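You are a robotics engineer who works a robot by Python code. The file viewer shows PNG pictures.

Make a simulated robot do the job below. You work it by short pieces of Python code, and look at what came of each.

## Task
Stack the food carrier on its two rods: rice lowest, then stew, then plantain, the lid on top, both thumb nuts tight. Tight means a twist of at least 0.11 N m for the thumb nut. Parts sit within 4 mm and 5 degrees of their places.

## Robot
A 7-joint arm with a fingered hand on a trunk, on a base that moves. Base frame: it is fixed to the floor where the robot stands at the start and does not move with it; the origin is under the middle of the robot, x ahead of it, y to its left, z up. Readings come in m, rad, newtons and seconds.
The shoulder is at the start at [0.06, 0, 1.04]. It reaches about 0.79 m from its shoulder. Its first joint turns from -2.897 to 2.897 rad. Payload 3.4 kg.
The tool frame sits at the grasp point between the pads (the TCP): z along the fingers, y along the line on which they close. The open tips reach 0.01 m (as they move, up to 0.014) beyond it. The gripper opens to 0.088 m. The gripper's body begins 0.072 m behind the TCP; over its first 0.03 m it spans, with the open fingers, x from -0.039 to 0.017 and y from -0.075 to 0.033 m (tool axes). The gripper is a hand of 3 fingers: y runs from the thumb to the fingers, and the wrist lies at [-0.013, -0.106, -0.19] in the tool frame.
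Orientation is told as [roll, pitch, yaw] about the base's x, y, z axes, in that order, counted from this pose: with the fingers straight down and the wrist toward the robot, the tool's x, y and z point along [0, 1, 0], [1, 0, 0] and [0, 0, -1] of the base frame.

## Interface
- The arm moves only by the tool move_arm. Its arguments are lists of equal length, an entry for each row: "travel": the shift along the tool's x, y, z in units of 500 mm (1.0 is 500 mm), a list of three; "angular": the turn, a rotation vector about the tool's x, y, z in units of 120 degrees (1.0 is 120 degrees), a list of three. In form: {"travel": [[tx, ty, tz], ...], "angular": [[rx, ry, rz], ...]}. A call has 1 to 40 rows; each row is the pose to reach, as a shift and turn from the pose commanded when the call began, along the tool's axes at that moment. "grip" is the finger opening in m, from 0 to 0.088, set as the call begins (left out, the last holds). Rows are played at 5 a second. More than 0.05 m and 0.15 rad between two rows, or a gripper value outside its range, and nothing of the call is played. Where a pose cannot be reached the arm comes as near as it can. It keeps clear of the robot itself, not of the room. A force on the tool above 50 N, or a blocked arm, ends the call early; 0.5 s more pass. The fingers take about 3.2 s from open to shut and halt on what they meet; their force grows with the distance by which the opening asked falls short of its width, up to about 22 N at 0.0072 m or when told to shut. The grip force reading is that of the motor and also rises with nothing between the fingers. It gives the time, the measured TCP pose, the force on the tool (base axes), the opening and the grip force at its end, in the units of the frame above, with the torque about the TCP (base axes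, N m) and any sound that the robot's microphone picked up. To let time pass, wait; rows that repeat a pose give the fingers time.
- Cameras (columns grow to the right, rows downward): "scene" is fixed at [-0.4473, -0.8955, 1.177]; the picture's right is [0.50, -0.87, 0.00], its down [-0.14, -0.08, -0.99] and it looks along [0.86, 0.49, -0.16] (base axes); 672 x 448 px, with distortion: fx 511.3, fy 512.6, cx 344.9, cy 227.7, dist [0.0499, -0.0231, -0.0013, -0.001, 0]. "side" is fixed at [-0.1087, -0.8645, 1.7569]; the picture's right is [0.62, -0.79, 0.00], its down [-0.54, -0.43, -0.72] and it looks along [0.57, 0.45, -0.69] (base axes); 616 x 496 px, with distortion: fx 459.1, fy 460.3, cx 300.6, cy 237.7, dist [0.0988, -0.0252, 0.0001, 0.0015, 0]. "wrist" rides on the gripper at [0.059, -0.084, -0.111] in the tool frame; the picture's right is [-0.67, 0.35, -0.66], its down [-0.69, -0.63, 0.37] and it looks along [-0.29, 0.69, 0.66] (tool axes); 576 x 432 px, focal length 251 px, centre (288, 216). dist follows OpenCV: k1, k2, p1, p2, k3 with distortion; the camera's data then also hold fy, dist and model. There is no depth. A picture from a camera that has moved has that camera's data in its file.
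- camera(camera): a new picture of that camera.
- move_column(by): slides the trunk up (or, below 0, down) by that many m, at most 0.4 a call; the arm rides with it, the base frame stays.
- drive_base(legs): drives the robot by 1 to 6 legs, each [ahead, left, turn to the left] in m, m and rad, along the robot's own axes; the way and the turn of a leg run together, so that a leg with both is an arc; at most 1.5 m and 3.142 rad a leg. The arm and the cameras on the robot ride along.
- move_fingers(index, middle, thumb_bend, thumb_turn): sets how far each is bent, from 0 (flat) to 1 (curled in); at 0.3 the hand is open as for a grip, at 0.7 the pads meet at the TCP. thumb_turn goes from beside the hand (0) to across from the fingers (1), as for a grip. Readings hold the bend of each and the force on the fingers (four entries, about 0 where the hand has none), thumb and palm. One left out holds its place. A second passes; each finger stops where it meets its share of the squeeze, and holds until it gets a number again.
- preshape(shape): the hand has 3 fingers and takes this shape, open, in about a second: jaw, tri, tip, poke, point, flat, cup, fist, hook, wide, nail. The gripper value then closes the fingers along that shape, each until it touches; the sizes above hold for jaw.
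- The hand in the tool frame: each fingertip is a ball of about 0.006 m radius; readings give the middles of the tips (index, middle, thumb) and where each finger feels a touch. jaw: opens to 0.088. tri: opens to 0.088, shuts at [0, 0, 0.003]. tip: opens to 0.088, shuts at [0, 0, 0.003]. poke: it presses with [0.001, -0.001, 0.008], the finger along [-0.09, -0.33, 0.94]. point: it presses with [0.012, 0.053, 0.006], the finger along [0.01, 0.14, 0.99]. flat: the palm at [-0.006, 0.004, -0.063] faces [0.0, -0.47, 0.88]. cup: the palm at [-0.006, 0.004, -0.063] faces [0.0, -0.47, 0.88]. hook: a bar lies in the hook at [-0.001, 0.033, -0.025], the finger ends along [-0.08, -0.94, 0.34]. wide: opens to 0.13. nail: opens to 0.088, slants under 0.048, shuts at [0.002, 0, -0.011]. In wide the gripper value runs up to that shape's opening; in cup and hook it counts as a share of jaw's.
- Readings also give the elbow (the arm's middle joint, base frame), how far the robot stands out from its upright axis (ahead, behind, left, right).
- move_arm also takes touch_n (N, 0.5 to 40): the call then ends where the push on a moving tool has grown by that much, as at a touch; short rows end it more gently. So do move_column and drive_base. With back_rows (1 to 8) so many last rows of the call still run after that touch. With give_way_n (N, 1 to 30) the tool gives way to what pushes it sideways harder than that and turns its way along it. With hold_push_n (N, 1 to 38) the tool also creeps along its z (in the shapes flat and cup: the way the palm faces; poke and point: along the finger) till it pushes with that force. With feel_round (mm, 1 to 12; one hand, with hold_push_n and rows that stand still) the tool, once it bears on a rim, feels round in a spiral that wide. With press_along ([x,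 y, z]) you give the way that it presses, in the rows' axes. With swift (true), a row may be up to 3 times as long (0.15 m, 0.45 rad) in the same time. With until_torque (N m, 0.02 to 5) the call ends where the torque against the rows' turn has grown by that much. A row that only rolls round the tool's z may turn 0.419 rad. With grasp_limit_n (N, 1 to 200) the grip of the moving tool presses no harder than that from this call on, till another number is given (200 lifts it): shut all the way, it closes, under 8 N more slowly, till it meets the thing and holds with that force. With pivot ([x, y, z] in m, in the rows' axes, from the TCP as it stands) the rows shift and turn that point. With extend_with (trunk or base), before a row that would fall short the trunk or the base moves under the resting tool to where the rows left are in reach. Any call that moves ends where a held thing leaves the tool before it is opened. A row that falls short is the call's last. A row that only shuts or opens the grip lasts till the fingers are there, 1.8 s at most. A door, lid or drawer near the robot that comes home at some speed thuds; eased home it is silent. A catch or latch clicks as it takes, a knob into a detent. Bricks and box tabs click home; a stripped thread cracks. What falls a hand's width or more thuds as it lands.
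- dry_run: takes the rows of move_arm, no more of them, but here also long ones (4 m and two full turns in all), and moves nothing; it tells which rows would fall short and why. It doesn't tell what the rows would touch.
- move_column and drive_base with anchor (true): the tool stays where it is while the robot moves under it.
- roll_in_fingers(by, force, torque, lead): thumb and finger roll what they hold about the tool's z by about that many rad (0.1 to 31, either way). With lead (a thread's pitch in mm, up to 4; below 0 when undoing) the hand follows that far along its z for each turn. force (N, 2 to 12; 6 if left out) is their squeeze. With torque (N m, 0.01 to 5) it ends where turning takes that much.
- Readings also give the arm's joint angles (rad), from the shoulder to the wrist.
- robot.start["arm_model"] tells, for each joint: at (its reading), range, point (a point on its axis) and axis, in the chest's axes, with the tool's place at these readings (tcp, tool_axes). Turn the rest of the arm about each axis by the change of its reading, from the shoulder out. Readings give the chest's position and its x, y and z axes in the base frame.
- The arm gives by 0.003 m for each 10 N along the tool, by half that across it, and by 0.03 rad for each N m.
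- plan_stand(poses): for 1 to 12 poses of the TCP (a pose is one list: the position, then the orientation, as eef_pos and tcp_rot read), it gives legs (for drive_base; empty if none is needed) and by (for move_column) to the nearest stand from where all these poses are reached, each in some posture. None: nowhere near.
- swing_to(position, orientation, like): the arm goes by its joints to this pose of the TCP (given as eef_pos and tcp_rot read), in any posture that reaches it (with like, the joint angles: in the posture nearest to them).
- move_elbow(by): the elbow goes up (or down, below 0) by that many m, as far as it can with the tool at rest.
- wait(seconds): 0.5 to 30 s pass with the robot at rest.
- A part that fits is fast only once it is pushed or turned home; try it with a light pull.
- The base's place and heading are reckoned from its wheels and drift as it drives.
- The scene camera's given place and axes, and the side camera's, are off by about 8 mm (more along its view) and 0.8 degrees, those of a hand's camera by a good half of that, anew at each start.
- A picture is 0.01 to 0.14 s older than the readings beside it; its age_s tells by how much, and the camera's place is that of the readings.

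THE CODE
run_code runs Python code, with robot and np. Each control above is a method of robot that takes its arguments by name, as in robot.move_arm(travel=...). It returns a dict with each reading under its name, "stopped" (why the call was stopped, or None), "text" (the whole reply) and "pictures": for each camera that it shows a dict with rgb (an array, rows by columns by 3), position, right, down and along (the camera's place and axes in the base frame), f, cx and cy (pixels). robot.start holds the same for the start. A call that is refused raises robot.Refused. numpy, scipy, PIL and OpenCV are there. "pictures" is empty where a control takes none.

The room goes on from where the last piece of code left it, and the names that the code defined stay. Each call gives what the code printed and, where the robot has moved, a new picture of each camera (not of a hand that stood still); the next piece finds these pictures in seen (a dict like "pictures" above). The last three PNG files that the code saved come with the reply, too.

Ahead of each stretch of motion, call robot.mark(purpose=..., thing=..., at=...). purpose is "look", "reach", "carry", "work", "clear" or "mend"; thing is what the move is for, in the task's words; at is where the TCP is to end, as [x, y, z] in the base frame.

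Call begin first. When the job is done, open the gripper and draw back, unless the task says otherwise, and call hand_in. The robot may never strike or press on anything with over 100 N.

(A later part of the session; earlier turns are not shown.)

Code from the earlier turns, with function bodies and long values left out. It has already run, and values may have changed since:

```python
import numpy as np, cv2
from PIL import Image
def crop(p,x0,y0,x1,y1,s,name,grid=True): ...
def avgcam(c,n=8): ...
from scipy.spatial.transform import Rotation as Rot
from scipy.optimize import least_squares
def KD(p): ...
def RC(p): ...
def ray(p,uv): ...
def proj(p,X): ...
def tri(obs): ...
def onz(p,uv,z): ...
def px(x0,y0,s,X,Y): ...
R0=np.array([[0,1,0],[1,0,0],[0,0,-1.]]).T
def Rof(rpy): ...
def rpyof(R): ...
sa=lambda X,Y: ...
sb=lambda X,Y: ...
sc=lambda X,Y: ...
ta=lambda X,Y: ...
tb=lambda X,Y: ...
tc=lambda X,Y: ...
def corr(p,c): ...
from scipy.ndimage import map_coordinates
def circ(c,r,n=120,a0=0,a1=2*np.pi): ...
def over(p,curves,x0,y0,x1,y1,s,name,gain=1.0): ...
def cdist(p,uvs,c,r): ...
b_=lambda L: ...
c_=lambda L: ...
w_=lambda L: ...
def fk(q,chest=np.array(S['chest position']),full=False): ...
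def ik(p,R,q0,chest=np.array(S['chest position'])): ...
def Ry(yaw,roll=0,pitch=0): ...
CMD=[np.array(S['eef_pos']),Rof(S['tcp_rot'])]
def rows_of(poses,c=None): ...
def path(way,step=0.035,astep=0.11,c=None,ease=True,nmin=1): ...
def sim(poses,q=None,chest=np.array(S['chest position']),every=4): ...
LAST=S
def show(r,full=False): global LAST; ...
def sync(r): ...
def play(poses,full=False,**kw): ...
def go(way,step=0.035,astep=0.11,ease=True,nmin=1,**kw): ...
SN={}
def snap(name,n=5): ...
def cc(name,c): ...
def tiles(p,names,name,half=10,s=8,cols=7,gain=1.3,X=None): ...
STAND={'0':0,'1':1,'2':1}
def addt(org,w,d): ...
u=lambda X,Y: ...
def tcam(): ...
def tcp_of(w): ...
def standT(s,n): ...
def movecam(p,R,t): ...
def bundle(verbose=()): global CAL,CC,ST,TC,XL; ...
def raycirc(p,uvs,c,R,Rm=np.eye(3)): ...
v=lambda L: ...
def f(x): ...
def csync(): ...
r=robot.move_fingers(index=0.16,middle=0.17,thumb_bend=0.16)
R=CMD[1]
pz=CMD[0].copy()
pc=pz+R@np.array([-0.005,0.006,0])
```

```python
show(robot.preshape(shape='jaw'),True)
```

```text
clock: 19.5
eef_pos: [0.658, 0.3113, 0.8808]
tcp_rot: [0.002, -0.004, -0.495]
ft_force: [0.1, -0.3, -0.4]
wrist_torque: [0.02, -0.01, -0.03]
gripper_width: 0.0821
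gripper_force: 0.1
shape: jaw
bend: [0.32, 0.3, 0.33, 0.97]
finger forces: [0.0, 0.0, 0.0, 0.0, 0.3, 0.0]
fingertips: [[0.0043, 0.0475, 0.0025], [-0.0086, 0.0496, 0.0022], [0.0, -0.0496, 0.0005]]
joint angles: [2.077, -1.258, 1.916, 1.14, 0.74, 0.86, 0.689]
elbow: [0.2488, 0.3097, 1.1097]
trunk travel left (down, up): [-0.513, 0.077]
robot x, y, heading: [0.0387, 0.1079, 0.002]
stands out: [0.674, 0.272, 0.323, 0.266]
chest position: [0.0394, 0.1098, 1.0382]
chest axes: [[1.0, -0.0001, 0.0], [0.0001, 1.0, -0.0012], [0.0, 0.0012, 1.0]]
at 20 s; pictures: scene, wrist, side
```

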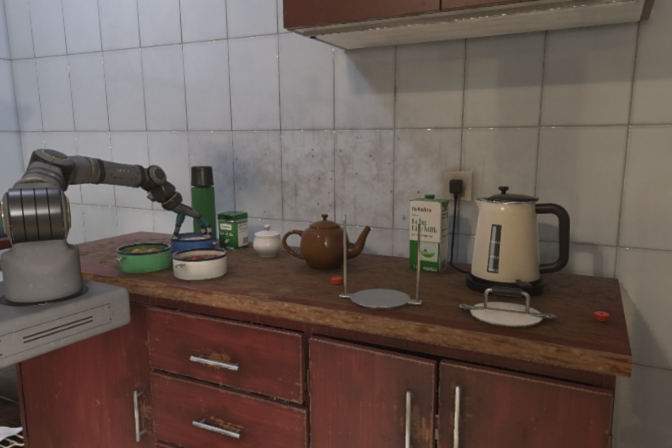

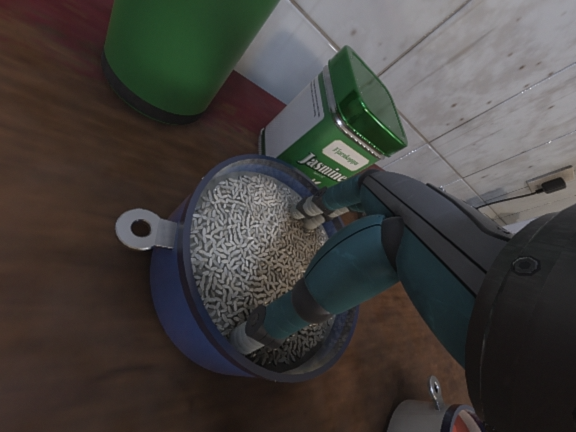

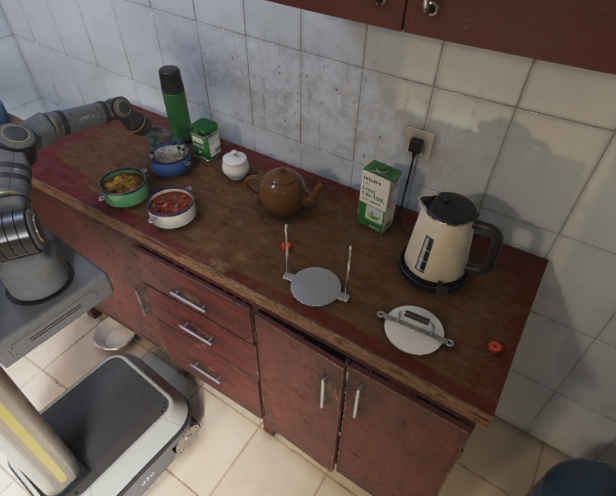

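```python
snap('6');STAND['6']=1
def edgefind(p,uv,nrm,w=4,sig=0.7):
    im=cv2.GaussianBlur(np.sqrt(p['rgb'].astype(np.float32))*16,(0,0),sig)
    t=np.arange(-w-1,w+1.01,0.25); out=[];st=[]
    for u,n in zip(uv,nrm):
        tg=np.array([-n[1],n[0]])
        pr=np.mean([[map_coordinates(im[...,k],((u+j*tg)[None]+t[:,None]*n)[:,::-1].T,order=1,mode='nearest') for k in range(3)] for j in (-1,0,1)],0)
        g=np.linalg.norm(pr[:,4:]-pr[:,:-4],axis=0); tt=t[2:-2]
        gw=g*np.exp(-0.5*(tt/(w*0.9))**2); i=gw.argmax(); a,b=max(0,i-3),min(len(g),i+4); ww=np.maximum(g[a:b]-0.7*g[i],0)
        out.append(u+n*(ww@tt[a:b])/(ww.sum()+1e-9)); st.append(g[i])
    return np.array(out),np.array(st)
HANDM=np.zeros((432,576),np.uint8)
cv2.fillPoly(HANDM,[np.array([(290,200),(300,180),(365,160),(576,160),(576,432),(460,432),(400,295),(340,325),(305,365),(240,385),(212,360),(225,325),(290,275),(300,250),(320,228),(295,228)])],1)
def bowl_curves(c,Rm,o,M):
    a=np.radians(np.arange(0,360,4.)); e=np.stack([np.cos(a),np.sin(a),0*a],1); tg=np.stack([-np.sin(a),np.cos(a),0*a],1)
    ol=Rm.T@(o-c); Q=e*M['R']; n=np.cross(Q-ol,tg); n/=np.linalg.norm(n,axis=1)[:,None]; n*=np.sign((n*e).sum(1))[:,None]
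    out={'rim':(Q+n*M['r'],tg)}
    E=np.array([0.083,0,M['ez']])
    def lug(r,sg):
        P=E+e[::3]*r; vis=((ol-P)*e[::3]).sum(1)*sg>0; P[:,2]-=vis*M['et']; return P,tg[::3]
    out['eo']=lug(M['eo'],1); out['eh']=lug(M['eh'],-1)
    out['bot']=(e*M['Rb']+[0,0,M['bz']],tg)
    return {k:(c+P@Rm.T,T@Rm.T) for k,(P,T) in out.items()}
BM=dict(R=0.0671,r=0.0016,ez=-0.0112,et=0.002,eo=0.0099,eh=0.0042,Rb=0.068,bz=-0.049)
def bowl_edges(p,c,Rm,w,M=BM,skip=()):
    cv=bowl_curves(c,Rm,p['position'],M); res={}
    for k,(P,T) in cv.items():
        if k in skip: continue
        uv=proj(p,P); t=proj(p,P+T*1e-4)-uv; t/=np.linalg.norm(t,axis=1)[:,None]; n=np.stack([-t[:,1],t[:,0]],1)
        ok=(uv[:,0]>5)&(uv[:,0]<570)&(uv[:,1]>5)&(uv[:,1]<426); ui=np.clip(uv.astype(int),0,[575,431]); ok&=HANDM[ui[:,1],ui[:,0]]==0
        if k=='eo': ok&=((P-c)@Rm[:,0])>0.078
        if k=='bot':
            rad=np.cross(T,Rm[:,2]); ok&=((p['position']-P)*rad).sum(1)>0.002; ok&=np.abs((P-c)@Rm[:,1])>0.016
        ii=np.where(ok)[0]
        if len(ii): e,s=edgefind(p,uv[ii],n[ii],w); g=s>3; res[k]=(ii[g],e[g],n[ii][g])
    return res
def bowl_res(p,c,Rm,ed,M=BM):
    cv=bowl_curves(c,Rm,p['position'],M)
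    return np.concatenate([((proj(p,cv[k][0][ii]).reshape(-1,2)-e)*n).sum(1)*{'rim':.7,'eo':1,'eh':1,'bot':.5}[k] for k,(ii,e,n) in ed.items()])
def bowl_fit(p,c,Rm,level=False,ws=(10,6,3,2.5),name='a.png',skip=(),box=(80,130,400,420,3)):
    c=np.array(c,float)
    for w in ws:
        ed=bowl_edges(p,c,Rm,w,skip=skip)
        mk=np.array([1,1,1,0,0,1]) if level else np.ones(6)
        s=least_squares(lambda x:np.r_[bowl_res(p,c+x[:3],Rot.from_rotvec((x*mk)[3:]).as_matrix()@Rm,ed),x*.01],np.zeros(6),loss='cauchy',f_scale=w/5,x_scale=[.001]*3+[.02]*3)
        c=c+s.x[:3];Rm=Rot.from_rotvec((s.x*mk)[3:]).as_matrix()@Rm
    print('bowl',c,'rpy',Rot.from_matrix(Rm).as_euler('xyz',degrees=True).round(2),'rms',np.sqrt(np.median(s.fun**2)).round(2),'eyes',c+Rm@[.083,0,BM['ez']],c+Rm@[-.083,0,BM['ez']])
    if name: over(p,[P[ed[k][0]] for k,(P,T) in bowl_curves(c,Rm,p['position'],BM).items() if k in ed],*box,name,1.6)
    return c,Rm
Rz=lambda d:Rot.from_euler('z',d,degrees=True).as_matrix()
for n in '24':
    for lv in (True,False): b=bowl_fit(cc(n,'wrist'),[0.6561,0.3158,0.8862],Rz(91.6),lv,name='b.png')
b6=bowl_fit(cc('6','wrist'),[0.664,0.308,0.8862],Rz(92),True)
print(tcp_of(SN['6']['wrist'])[0],CMD[0])
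```

```text
bowl [0.656  0.3159 0.8871] rpy [ 0.    0.   92.01] rms 0.22 eyes [0.6531 0.3989 0.8759] [0.6589 0.233  0.8759]
bowl [0.6594 0.316  0.8873] rpy [ 4.69 -0.07 93.69] rms 0.38 eyes [0.6531 0.3988 0.8762] [0.6638 0.2331 0.876 ]
bowl [0.6563 0.3165 0.8877] rpy [ 0.    0.   92.06] rms 0.27 eyes [0.6534 0.3995 0.8765] [0.6593 0.2336 0.8765]
bowl [0.6563 0.3165 0.8878] rpy [ 0.16 -0.56 92.24] rms 0.12 eyes [0.653  0.3996 0.8774] [0.6595 0.2337 0.8757]
bowl [0.6662 0.3082 0.8877] rpy [ 0.    0.   93.49] rms 0.26 eyes [0.6611 0.391  0.8765] [0.6712 0.2253 0.8765]
[0.6591 0.3118 0.882 ] [0.6585 0.3097 0.8805]
at 25 s; pictures: b.png, a.png
```

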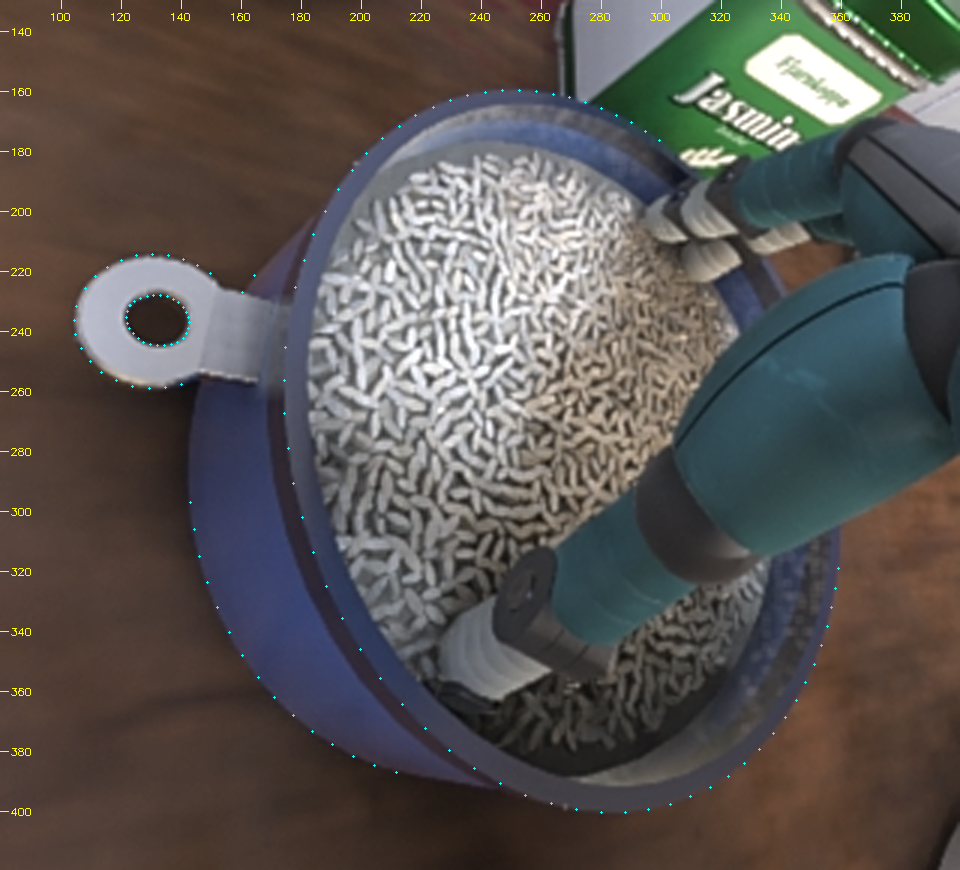

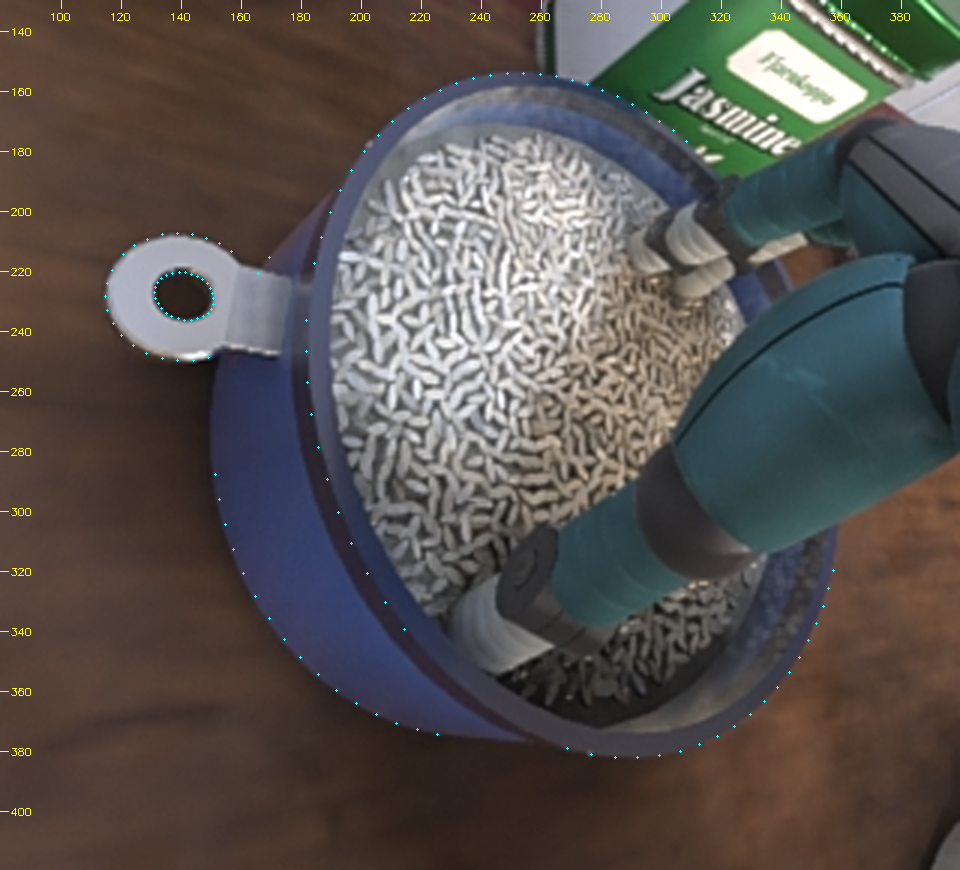

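```python
csync()
R=Ry(-27); tgt=np.array([0.6662,0.3082,0.8808])-R@np.array([-0.001,0.0,0])
robot.mark(purpose='reach',thing='rice bowl',at=list(map(float,tgt)))
go([(tgt,R)],step=0.004,ease=False)
show(robot.preshape(shape='wide'),True)
snap('7');STAND['7']=1
b7=bowl_fit(cc('7','wrist'),b6[0]+[0,0,0.003],b6[1])
print(tcp_of(SN['7']['wrist'])[0])
_=crop(np.clip(SN['7']['scene']['rgb']*1.5,0,255),150,190,230,270,10,'b.png')
```

```text
csync [0.6591 0.3118 0.882 ] [  0.11  -0.18 -28.27] d [0.6 2.  1.5] [ 0.02 -0.21  0.13]
t 27.9 stop None pos [0.6646, 0.3079, 0.8796] rot [ -0.34  -0.29 -27.56] F [-0.8, 0.3, 3.4] T [-0.06, -0.08, 0.02] w 0.0817 0.0 ff [0.2, 2.7, 0.1, 0.0, 0.0, 0.1]
   cmd [0.6667 0.3091 0.8808] [  0.   0. -27.] q [2.112, -1.269, 1.923, 1.098, 0.742, 0.866, 0.674]
clock: 28.9
eef_pos: [0.6645, 0.3075, 0.8788]
tcp_rot: [-0.006, -0.003, -0.481]
ft_force: [-0.2, 0.0, -2.5]
wrist_torque: [-0.07, -0.06, 0.0]
gripper_width: 0.1249
gripper_force: 0.0
shape: wide
bend: [0.22, 0.23, 0.17, 1.0]
finger forces: [6.5, 8.9, 0.0, 0.0, 14.9, 0.0]
fingertips: [[0.0051, 0.0616, -0.0063], [-0.0092, 0.0604, -0.0059], [-0.001, -0.0547, -0.0016]]
touch: [[0.0036, 0.0686, -0.008], [-0.0105, 0.0671, -0.0071], [0.0029, -0.0639, -0.0006]]
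joint angles: [2.114, -1.271, 1.925, 1.098, 0.742, 0.864, 0.674]
elbow: [0.2576, 0.3079, 1.1053]
trunk travel left (down, up): [-0.513, 0.077]
robot x, y, heading: [0.0387, 0.1079, 0.002]
stands out: [0.692, 0.272, 0.32, 0.266]
chest position: [0.0395, 0.1099, 1.0382]
chest axes: [[1.0, -0.0001, -0.0001], [0.0001, 1.0, -0.0013], [0.0001, 0.0013, 1.0]]
bowl [0.6689 0.3066 0.8863] rpy [-0.19 -0.4  93.45] rms 0.25 eyes [0.6639 0.3896 0.8757] [0.6739 0.2239 0.8745]
[0.6674 0.308  0.8783]
at 29 s; pictures: scene, wrist, side, a.png, b.png
```

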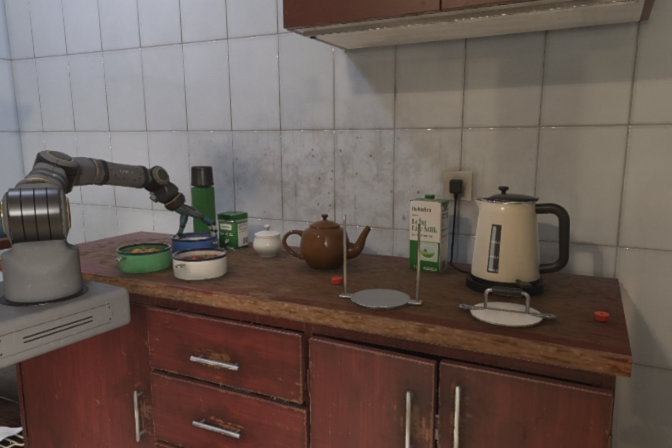

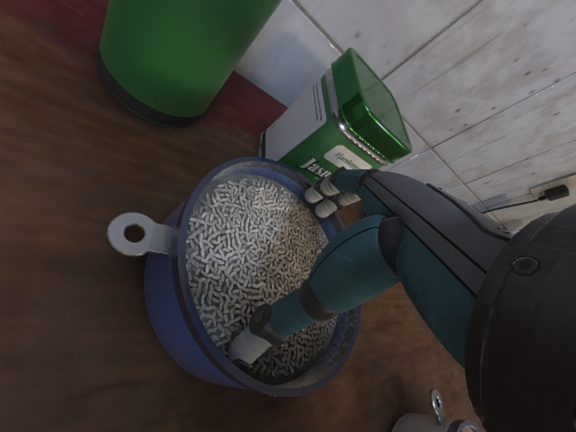

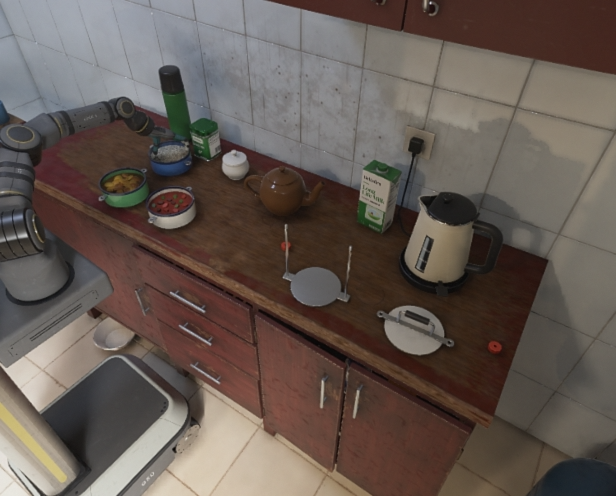

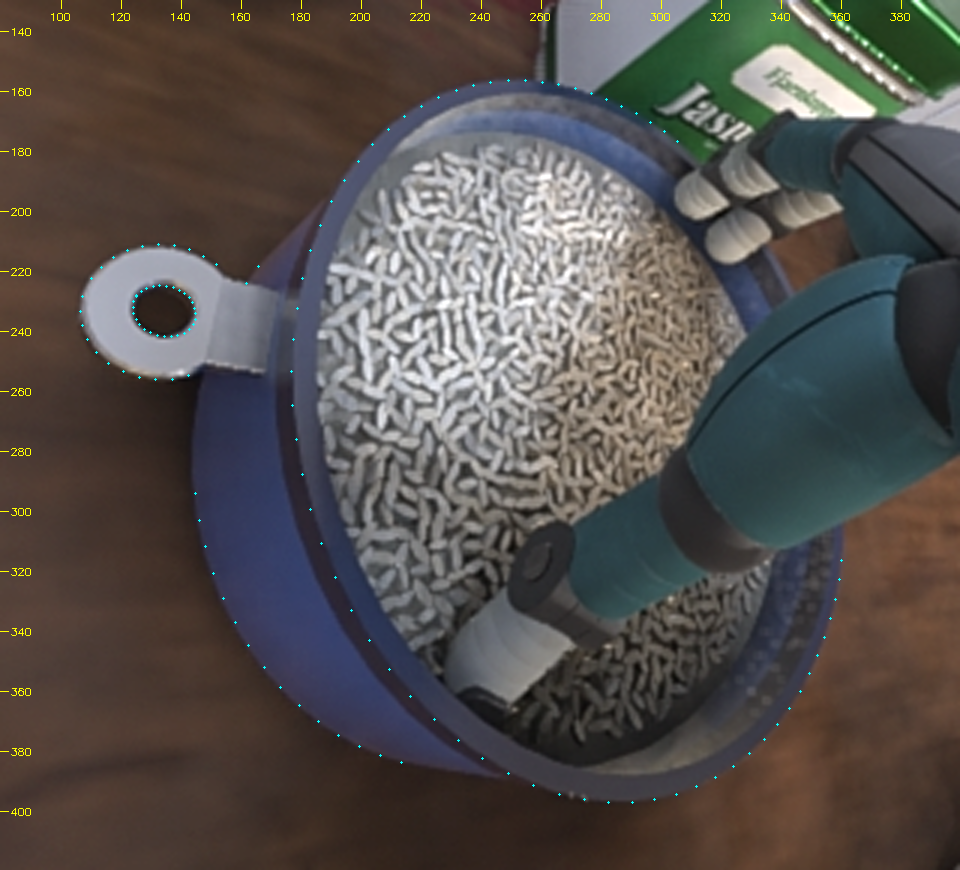

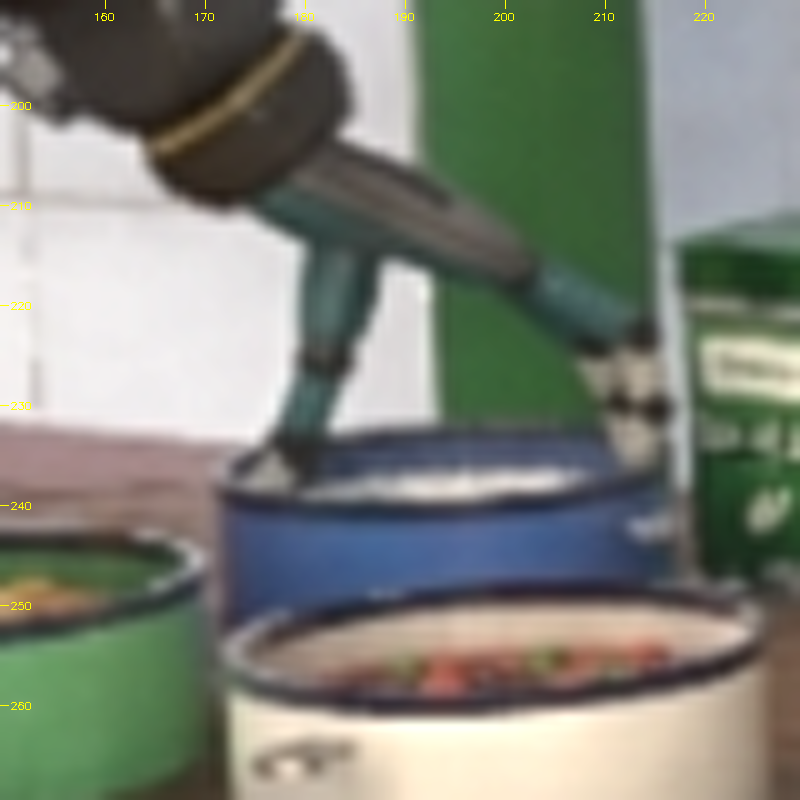

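```python
def inhand(n,b):
    p,R=tcp_of(SN[n]['wrist']); return R.T@(b[0]-p),R.T@b[1]
def track(n,H,**kw):
    p,R=tcp_of(SN[n]['wrist']); b=bowl_fit(cc(n,'wrist'),p+R@H[0],R@H[1],**kw); H=inhand(n,b)
    print('   in hand',H[0],Rot.from_matrix(R0@H[1]).as_euler('zxy',degrees=True).round(2),'tcp',p,np.degrees(rpyof(R)).round(2)); return b,H
b,H=track('7',inhand('7',b7),name=None)
robot.mark(purpose='carry',thing='rice bowl',at=[0.531,-0.411,0.884])
go([(CMD[0]+[0,0,0.015],CMD[1])],step=0.005,full=True)
snap('8');STAND['8']=1
b,H=track('8',H)
_=crop(np.clip(SN['8']['scene']['rgb']*1.5,0,255),150,190,230,270,10,'b.png')
```

```text
bowl [0.6691 0.3066 0.8864] rpy [ 0.1  -0.63 93.63] rms 0.15 eyes [0.6638 0.3896 0.8761] [0.6743 0.2239 0.8743]
   in hand [-0.0005  0.0022 -0.0081] [121.19   0.79   0.55] tcp [0.6674 0.308  0.8783] [ -0.3   -0.15 -27.56]
clock: 30.8
eef_pos: [0.6657, 0.309, 0.892]
tcp_rot: [-0.006, 0.001, -0.48]
ft_force: [-0.8, -0.3, -4.2]
wrist_torque: [0.03, 0.05, -0.01]
gripper_width: 0.1254
gripper_force: 0.0
shape: wide
bend: [0.15, 0.18, 0.31, 1.0]
finger forces: [21.4, 21.9, 0.0, 0.0, 43.4, 0.1]
fingertips: [[0.0044, 0.0695, -0.0107], [-0.0088, 0.0684, -0.0092], [-0.0057, -0.0481, -0.0015]]
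touch: [[0.0025, 0.0739, -0.0094], [-0.0086, 0.0738, -0.0107], [-0.0025, -0.0562, 0.002]]
joint angles: [2.115, -1.25, 1.915, 1.084, 0.735, 0.894, 0.668]
elbow: [0.2565, 0.3074, 1.1111]
joints allow a turn about the tool's z of: [0.524, -1.745]
trunk travel left (down, up): [-0.513, 0.077]
robot x, y, heading: [0.0387, 0.1079, 0.002]
stands out: [0.698, 0.272, 0.32, 0.266]
chest position: [0.0398, 0.1099, 1.0382]
chest axes: [[1.0, -0.0001, -0.0004], [0.0001, 1.0, -0.0013], [0.0004, 0.0013, 1.0]]
bowl [0.674  0.3036 0.8975] rpy [ 1.51 -0.89 99.1 ] rms 0.65 eyes [0.6606 0.3857 0.8875] [0.6868 0.2218 0.885 ]
   in hand [-0.0002  0.0082 -0.0047] [126.65   0.12   1.56] tcp [0.6668 0.3076 0.8928] [ -0.31   0.18 -27.53]
at 31 s; pictures: scene, wrist, side, a.png, b.png
```

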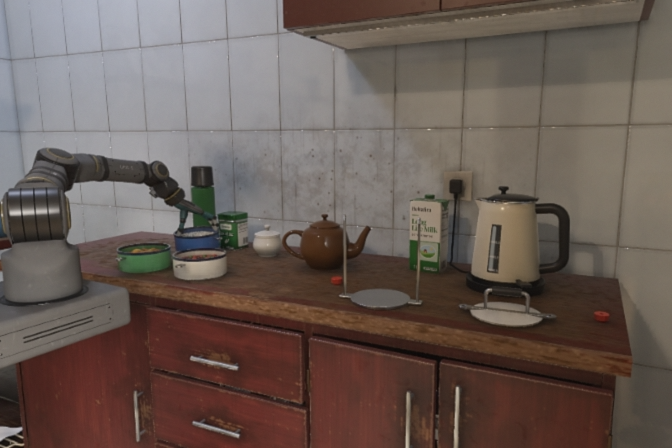

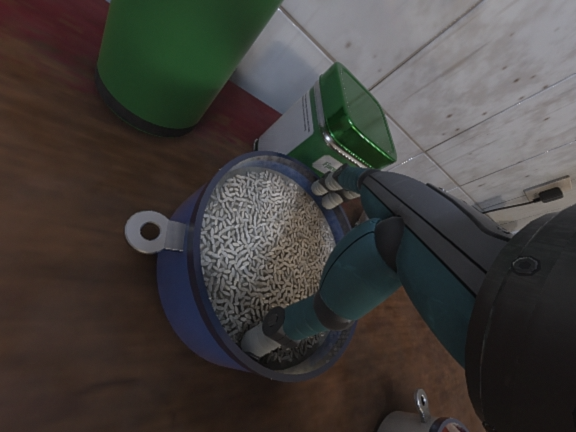

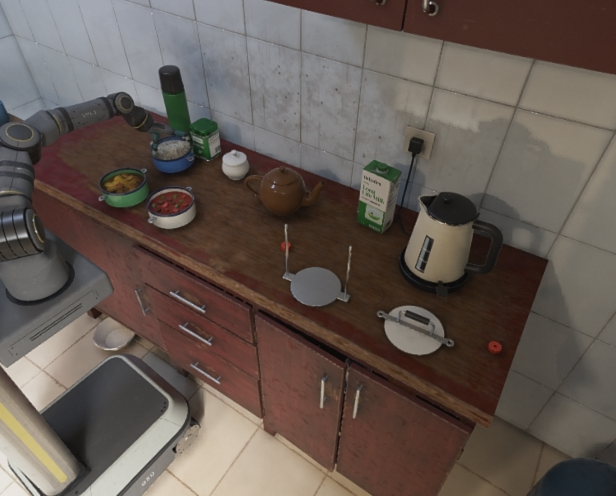

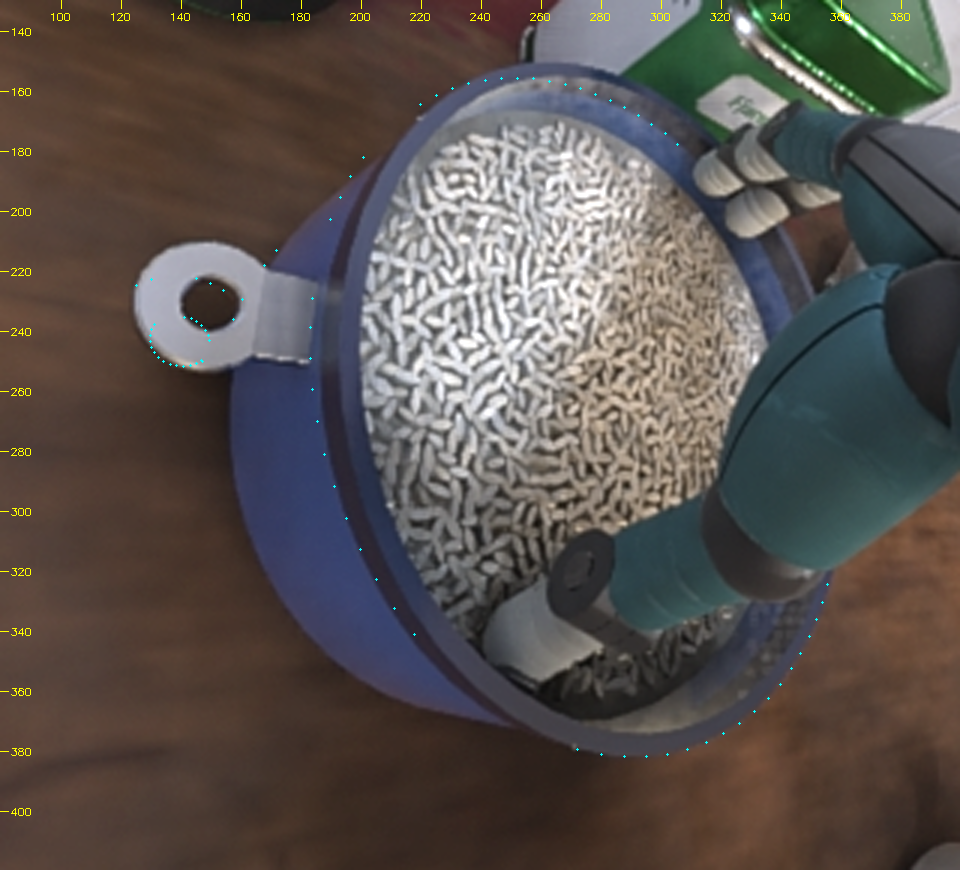

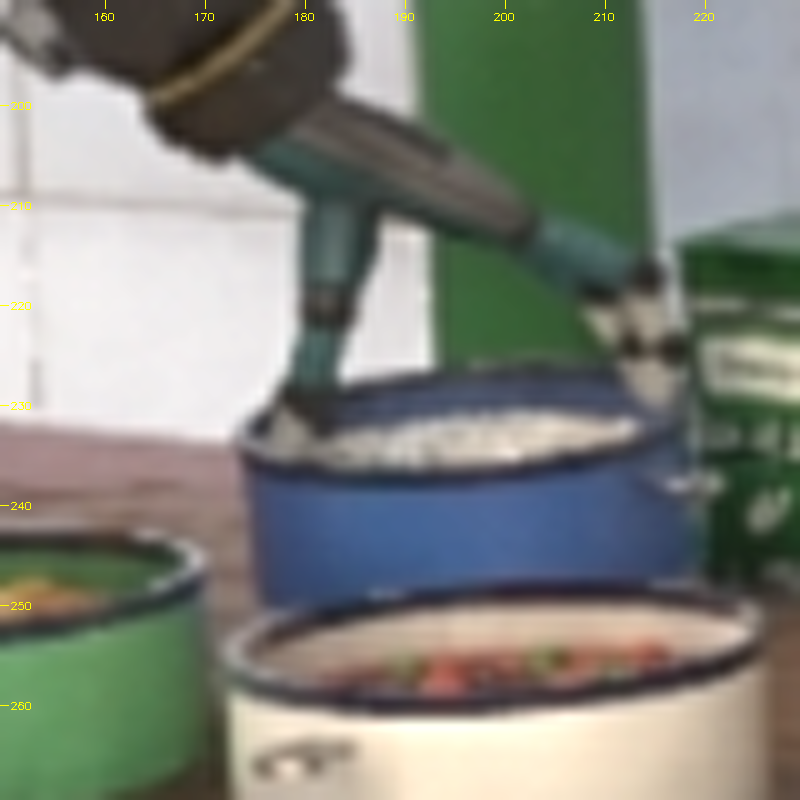

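```python
show(robot.wait(seconds=0.5),True)
snap('9');STAND['9']=1
def bowl_init(n,H,eye,rimpts,botpts=()):
    p,R=tcp_of(SN[n]['wrist']); w=cc(n,'wrist'); c0,R1=p+R@H[0],R@H[1]
    def f(x):
        c=c0+x[:3];Rm=Rot.from_rotvec(x[3:]).as_matrix()@R1
        return np.r_[(proj(w,c+Rm@[.083,0,BM['ez']-.001])-eye)*.0005,raycirc(w,rimpts,c,BM['R'],Rm)-BM['r'],raycirc(w,botpts,c+Rm@[0,0,BM['bz']],BM['Rb'],Rm),x*.001]
    x=least_squares(f,np.zeros(6)+1e-4,x_scale=[.001]*3+[.02]*3).x
    return inhand(n,(c0+x[:3],Rot.from_rotvec(x[3:]).as_matrix()@R1))
v3=lambda L:[np.array(px(80,130,3,*a)) for a in L]
H=bowl_init('8',H,v3([(210,303)])[0],v3([(430,110),(480,75),(545,62),(620,78),(815,670),(760,735),(640,759),(560,738),(480,680),(380,540),(325,370)]),v3([(230,430),(265,570),(360,680),(450,714)]))
b,H=track('8',H,ws=(3,2.5),name='b.png')
b,H=track('9',H,ws=(4,3,2.5))
```

```text
clock: 31.4
eef_pos: [0.6655, 0.3086, 0.8916]
tcp_rot: [-0.006, 0.001, -0.48]
ft_force: [-0.3, -0.6, -5.0]
mean force: [0.05, -0.08, -4.61]
wrist_torque: [0.09, 0.07, -0.02]
gripper_width: 0.1232
gripper_force: 0.1
shape: wide
bend: [0.12, 0.16, 0.32, 1.0]
finger forces: [23.4, 21.1, 0.0, 0.1, 44.5, 0.0]
fingertips: [[0.0054, 0.0709, -0.011], [-0.0092, 0.0695, -0.0113], [-0.0057, -0.0457, 0.0002]]
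touch: [[0.0027, 0.0774, -0.009], [-0.0085, 0.0762, -0.0122], [-0.0037, -0.0528, 0.0032]]
joint angles: [2.115, -1.248, 1.915, 1.087, 0.735, 0.894, 0.667]
elbow: [0.2565, 0.3074, 1.1111]
trunk travel left (down, up): [-0.513, 0.077]
robot x, y, heading: [0.0387, 0.1079, 0.002]
stands out: [0.7, 0.272, 0.32, 0.266]
chest position: [0.0398, 0.1099, 1.0382]
chest axes: [[1.0, -0.0001, -0.0004], [0.0001, 1.0, -0.0013], [0.0004, 0.0013, 1.0]]
bowl [0.6736 0.3008 0.9011] rpy [-3.69 -1.58 96.17] rms 0.16 eyes [0.6654 0.3837 0.8922] [0.6832 0.2187 0.8876]
   in hand [-0.0029  0.0091 -0.0083] [123.57   3.67  -2.39] tcp [0.6668 0.3076 0.8928] [ -0.31   0.18 -27.53]
bowl [0.6753 0.2977 0.9013] rpy [-5.25 -1.97 97.94] rms 0.21 eyes [0.6648 0.3803 0.893 ] [0.6877 0.216  0.8873]
   in hand [-0.0049  0.0121 -0.0086] [125.22   4.93  -3.38] tcp [0.6668 0.3076 0.8927] [ -0.29   0.23 -27.52]
at 32 s; pictures: scene, wrist, side, b.png, a.png
```

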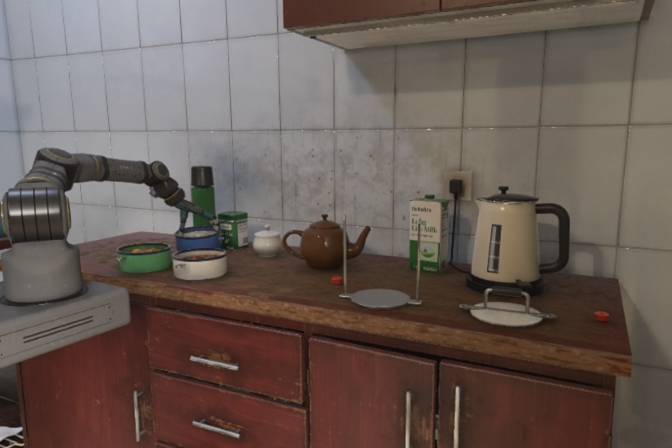

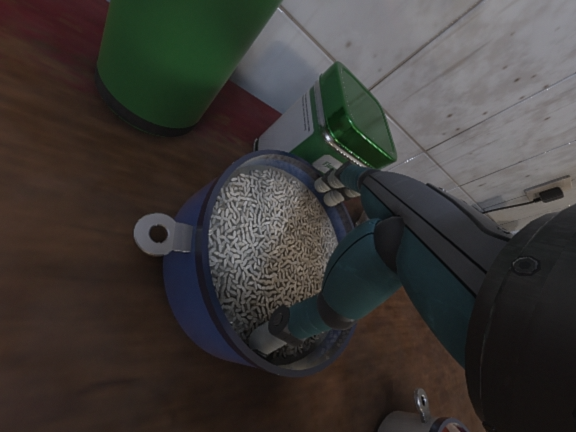

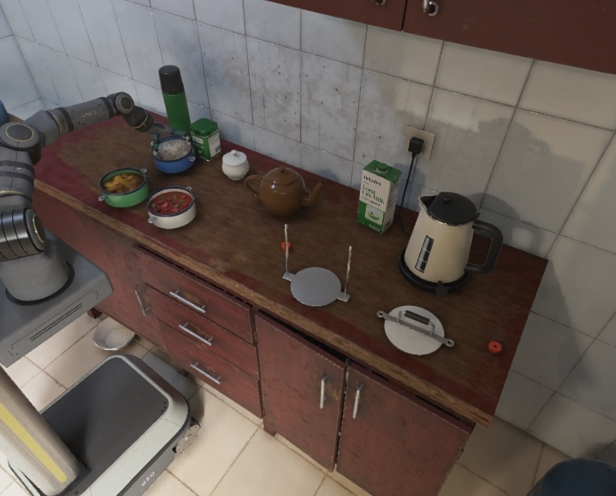

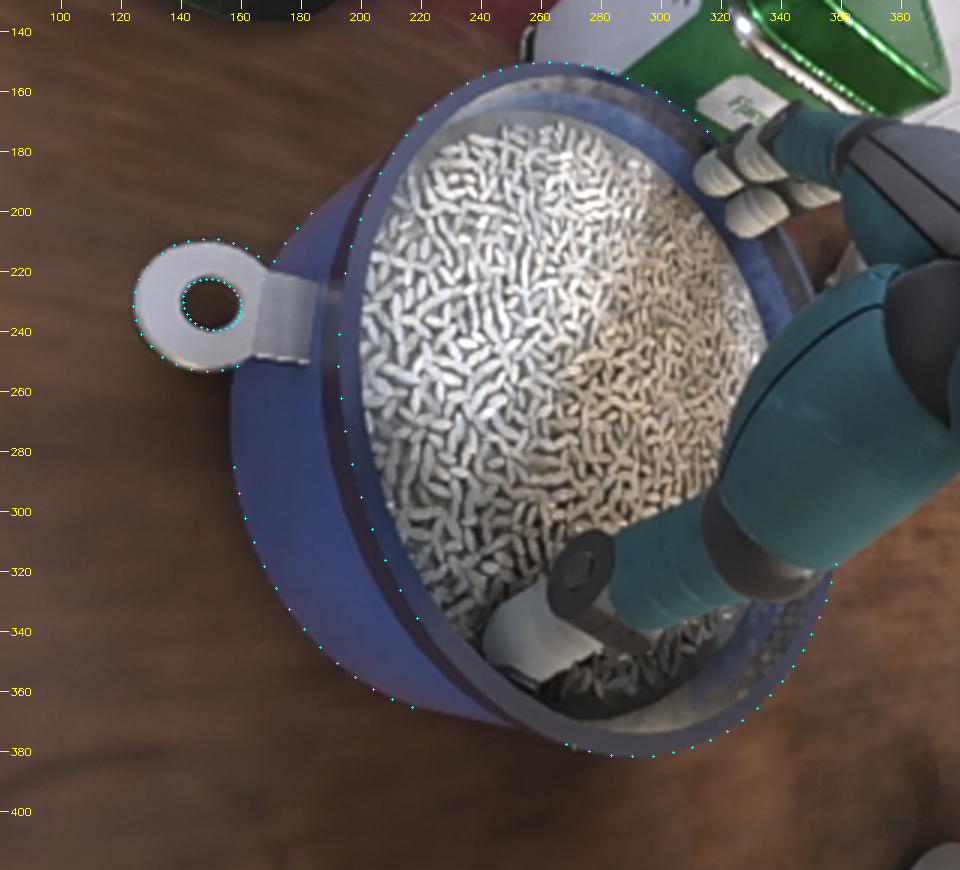

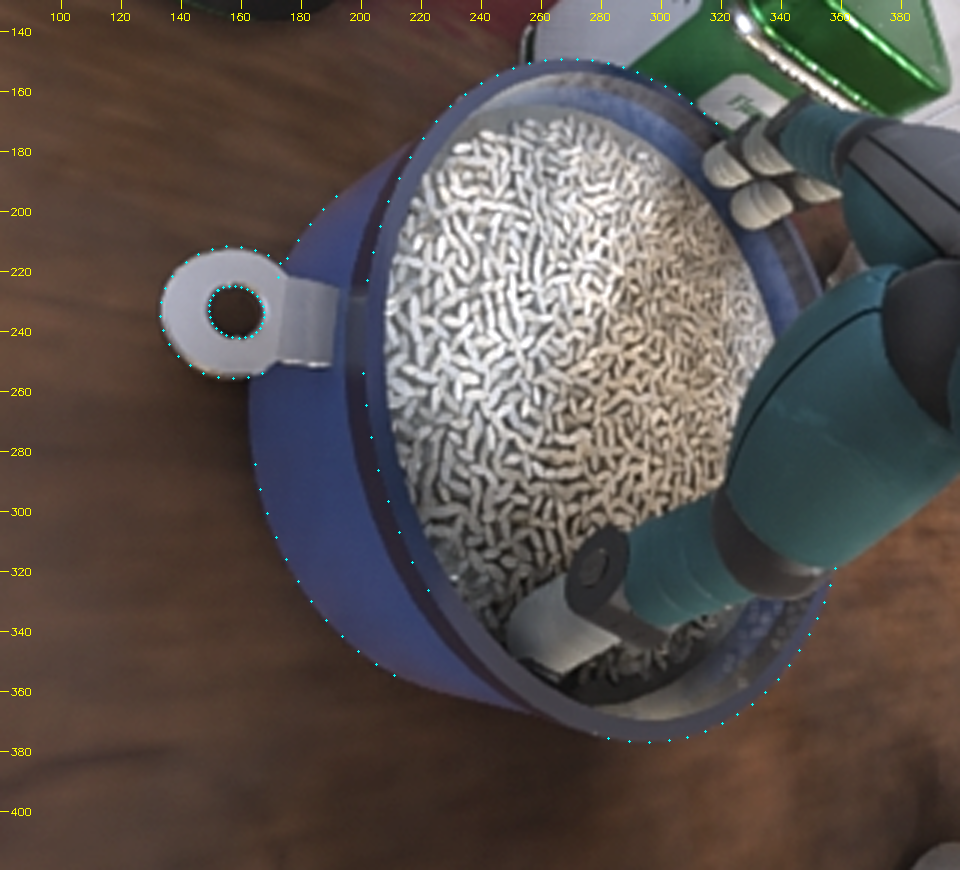

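```python
play([(CMD[0],CMD[1])],grip=0.116,full=True)
snap('10');STAND['10']=1
b,H=track('10',H)
```

```text
clock: 33.3
eef_pos: [0.6646, 0.3087, 0.8941]
tcp_rot: [-0.004, -0.002, -0.479]
ft_force: [0.1, 0.3, -0.3]
mean force: [0.18, -0.01, 0.15]
wrist_torque: [0.01, -0.01, 0.0]
gripper_width: 0.1161
gripper_force: 0.0
shape: wide
bend: [0.19, 0.21, 0.0, 1.0]
finger forces: [0.0, 0.0, 0.0, 0.0, 0.0, 0.1]
fingertips: [[0.0049, 0.0636, -0.0072], [-0.0087, 0.0642, -0.0052], [-0.0005, -0.0632, -0.0059]]
joint angles: [2.114, -1.248, 1.913, 1.086, 0.735, 0.894, 0.668]
elbow: [0.2577, 0.3061, 1.1117]
joints allow a turn about the tool's z of: [0.524, -1.745]
trunk travel left (down, up): [-0.513, 0.077]
robot x, y, heading: [0.0387, 0.1079, 0.002]
stands out: [0.694, 0.272, 0.32, 0.266]
chest position: [0.0393, 0.1098, 1.0382]
chest axes: [[1.0, -0.0001, 0.0], [0.0001, 1.0, -0.0012], [0.0, 0.0012, 1.0]]
bowl [0.6735 0.2917 0.8923] rpy [-5.98 -3.05 92.2 ] rms 0.34 eyes [0.6715 0.3752 0.8856] [0.6779 0.2095 0.8768]
   in hand [-0.0105  0.0132  0.0016] [119.38   5.83  -3.68] tcp [0.6667 0.3071 0.8938] [ -0.23  -0.03 -27.53]
at 33 s; pictures: scene, wrist, side, a.png
```

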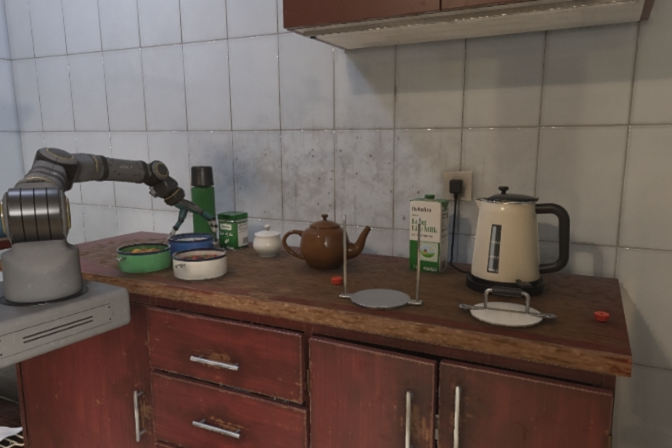

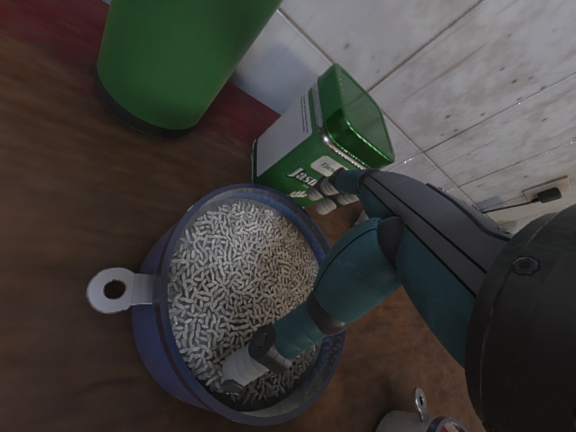

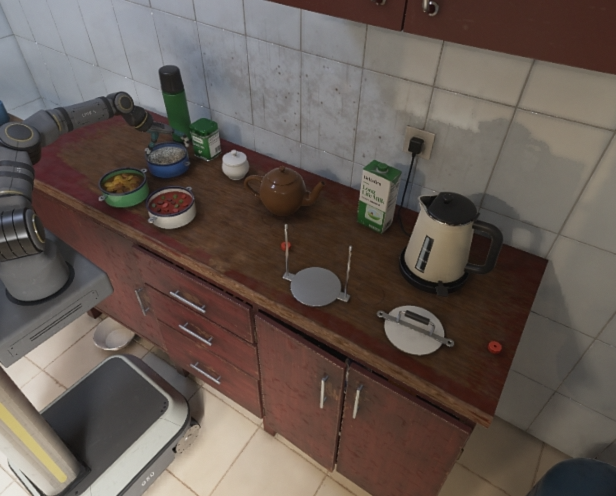

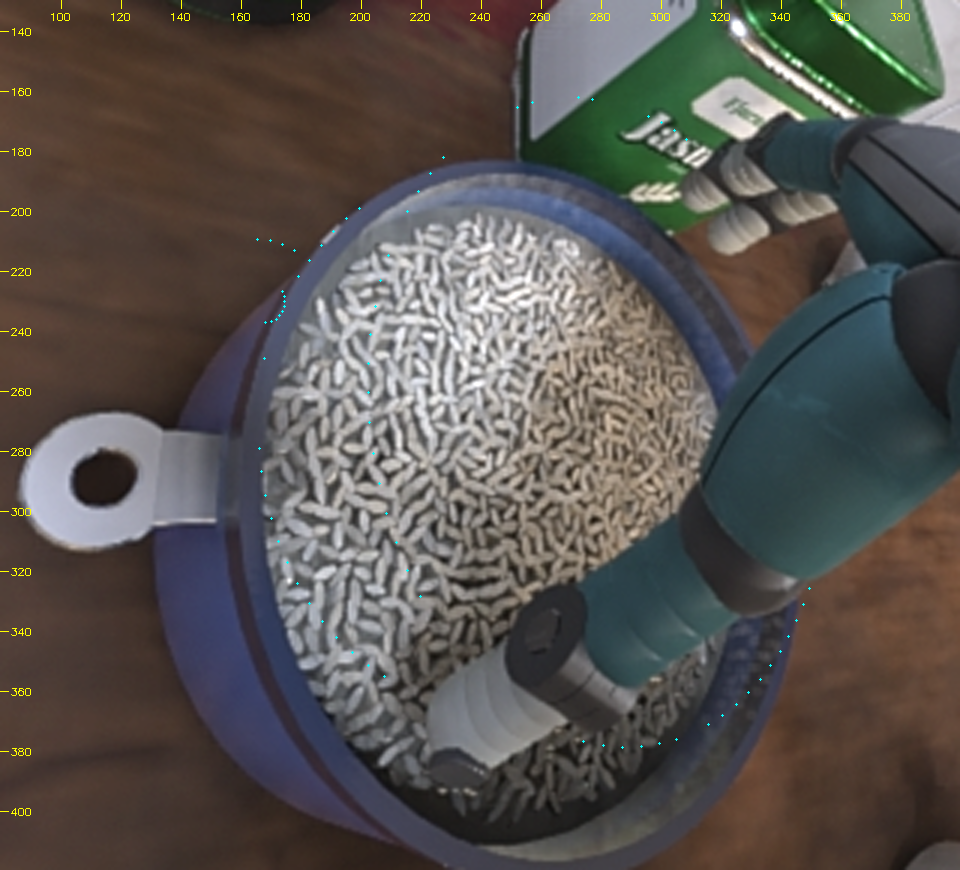

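```python
H=bowl_init('10',inhand('10',(np.array([0.655,0.31,0.887]),Rz(100))),v3([(104,478)])[0],v3([(380,193),(490,160),(600,182),(700,265),(750,350),(790,660),(750,770),(690,845),(400,840),(300,730),(240,580)]),v3([(156,570),(190,690),(270,780),(350,825)]))
b,H=track('10',H,ws=(4,3,2.5),level=True,box=(60,130,400,432,3))
ims=[]
for n in ['2','7','9','10']:
    p,R=tcp_of(SN[n]['wrist']); t=p+np.array(SN[n]['r']['fingertips'])@R.T+[0.0014,0,0]; u=proj(cc(n,'scene'),p).astype(int)
    ims.append(over(cc(n,'scene'),[[x] for x in t],u[0]-30,u[1]-30,u[0]+30,u[1]+15,11,None,1.5))
Image.fromarray(np.vstack([np.hstack(ims[:2]),np.hstack(ims[2:])])).save('b.png')
Image.fromarray(np.hstack([crop(np.clip(SN[n]['side']['rgb']*1.3,0,255),90,110,230,235,5,None) for n in ['0','10']])).save('c.png')
```

```text
bowl [0.656  0.3053 0.8866] rpy [ 0.31  0.05 99.5 ] rms 0.25 eyes [0.6422 0.3872 0.8753] [0.6696 0.2234 0.8754]
   in hand [-0.0065 -0.0087  0.0072] [127.03   0.01   0.25] tcp [0.6667 0.3071 0.8938] [ -0.23  -0.03 -27.53]
at 33 s; pictures: a.png, b.png, c.png
```

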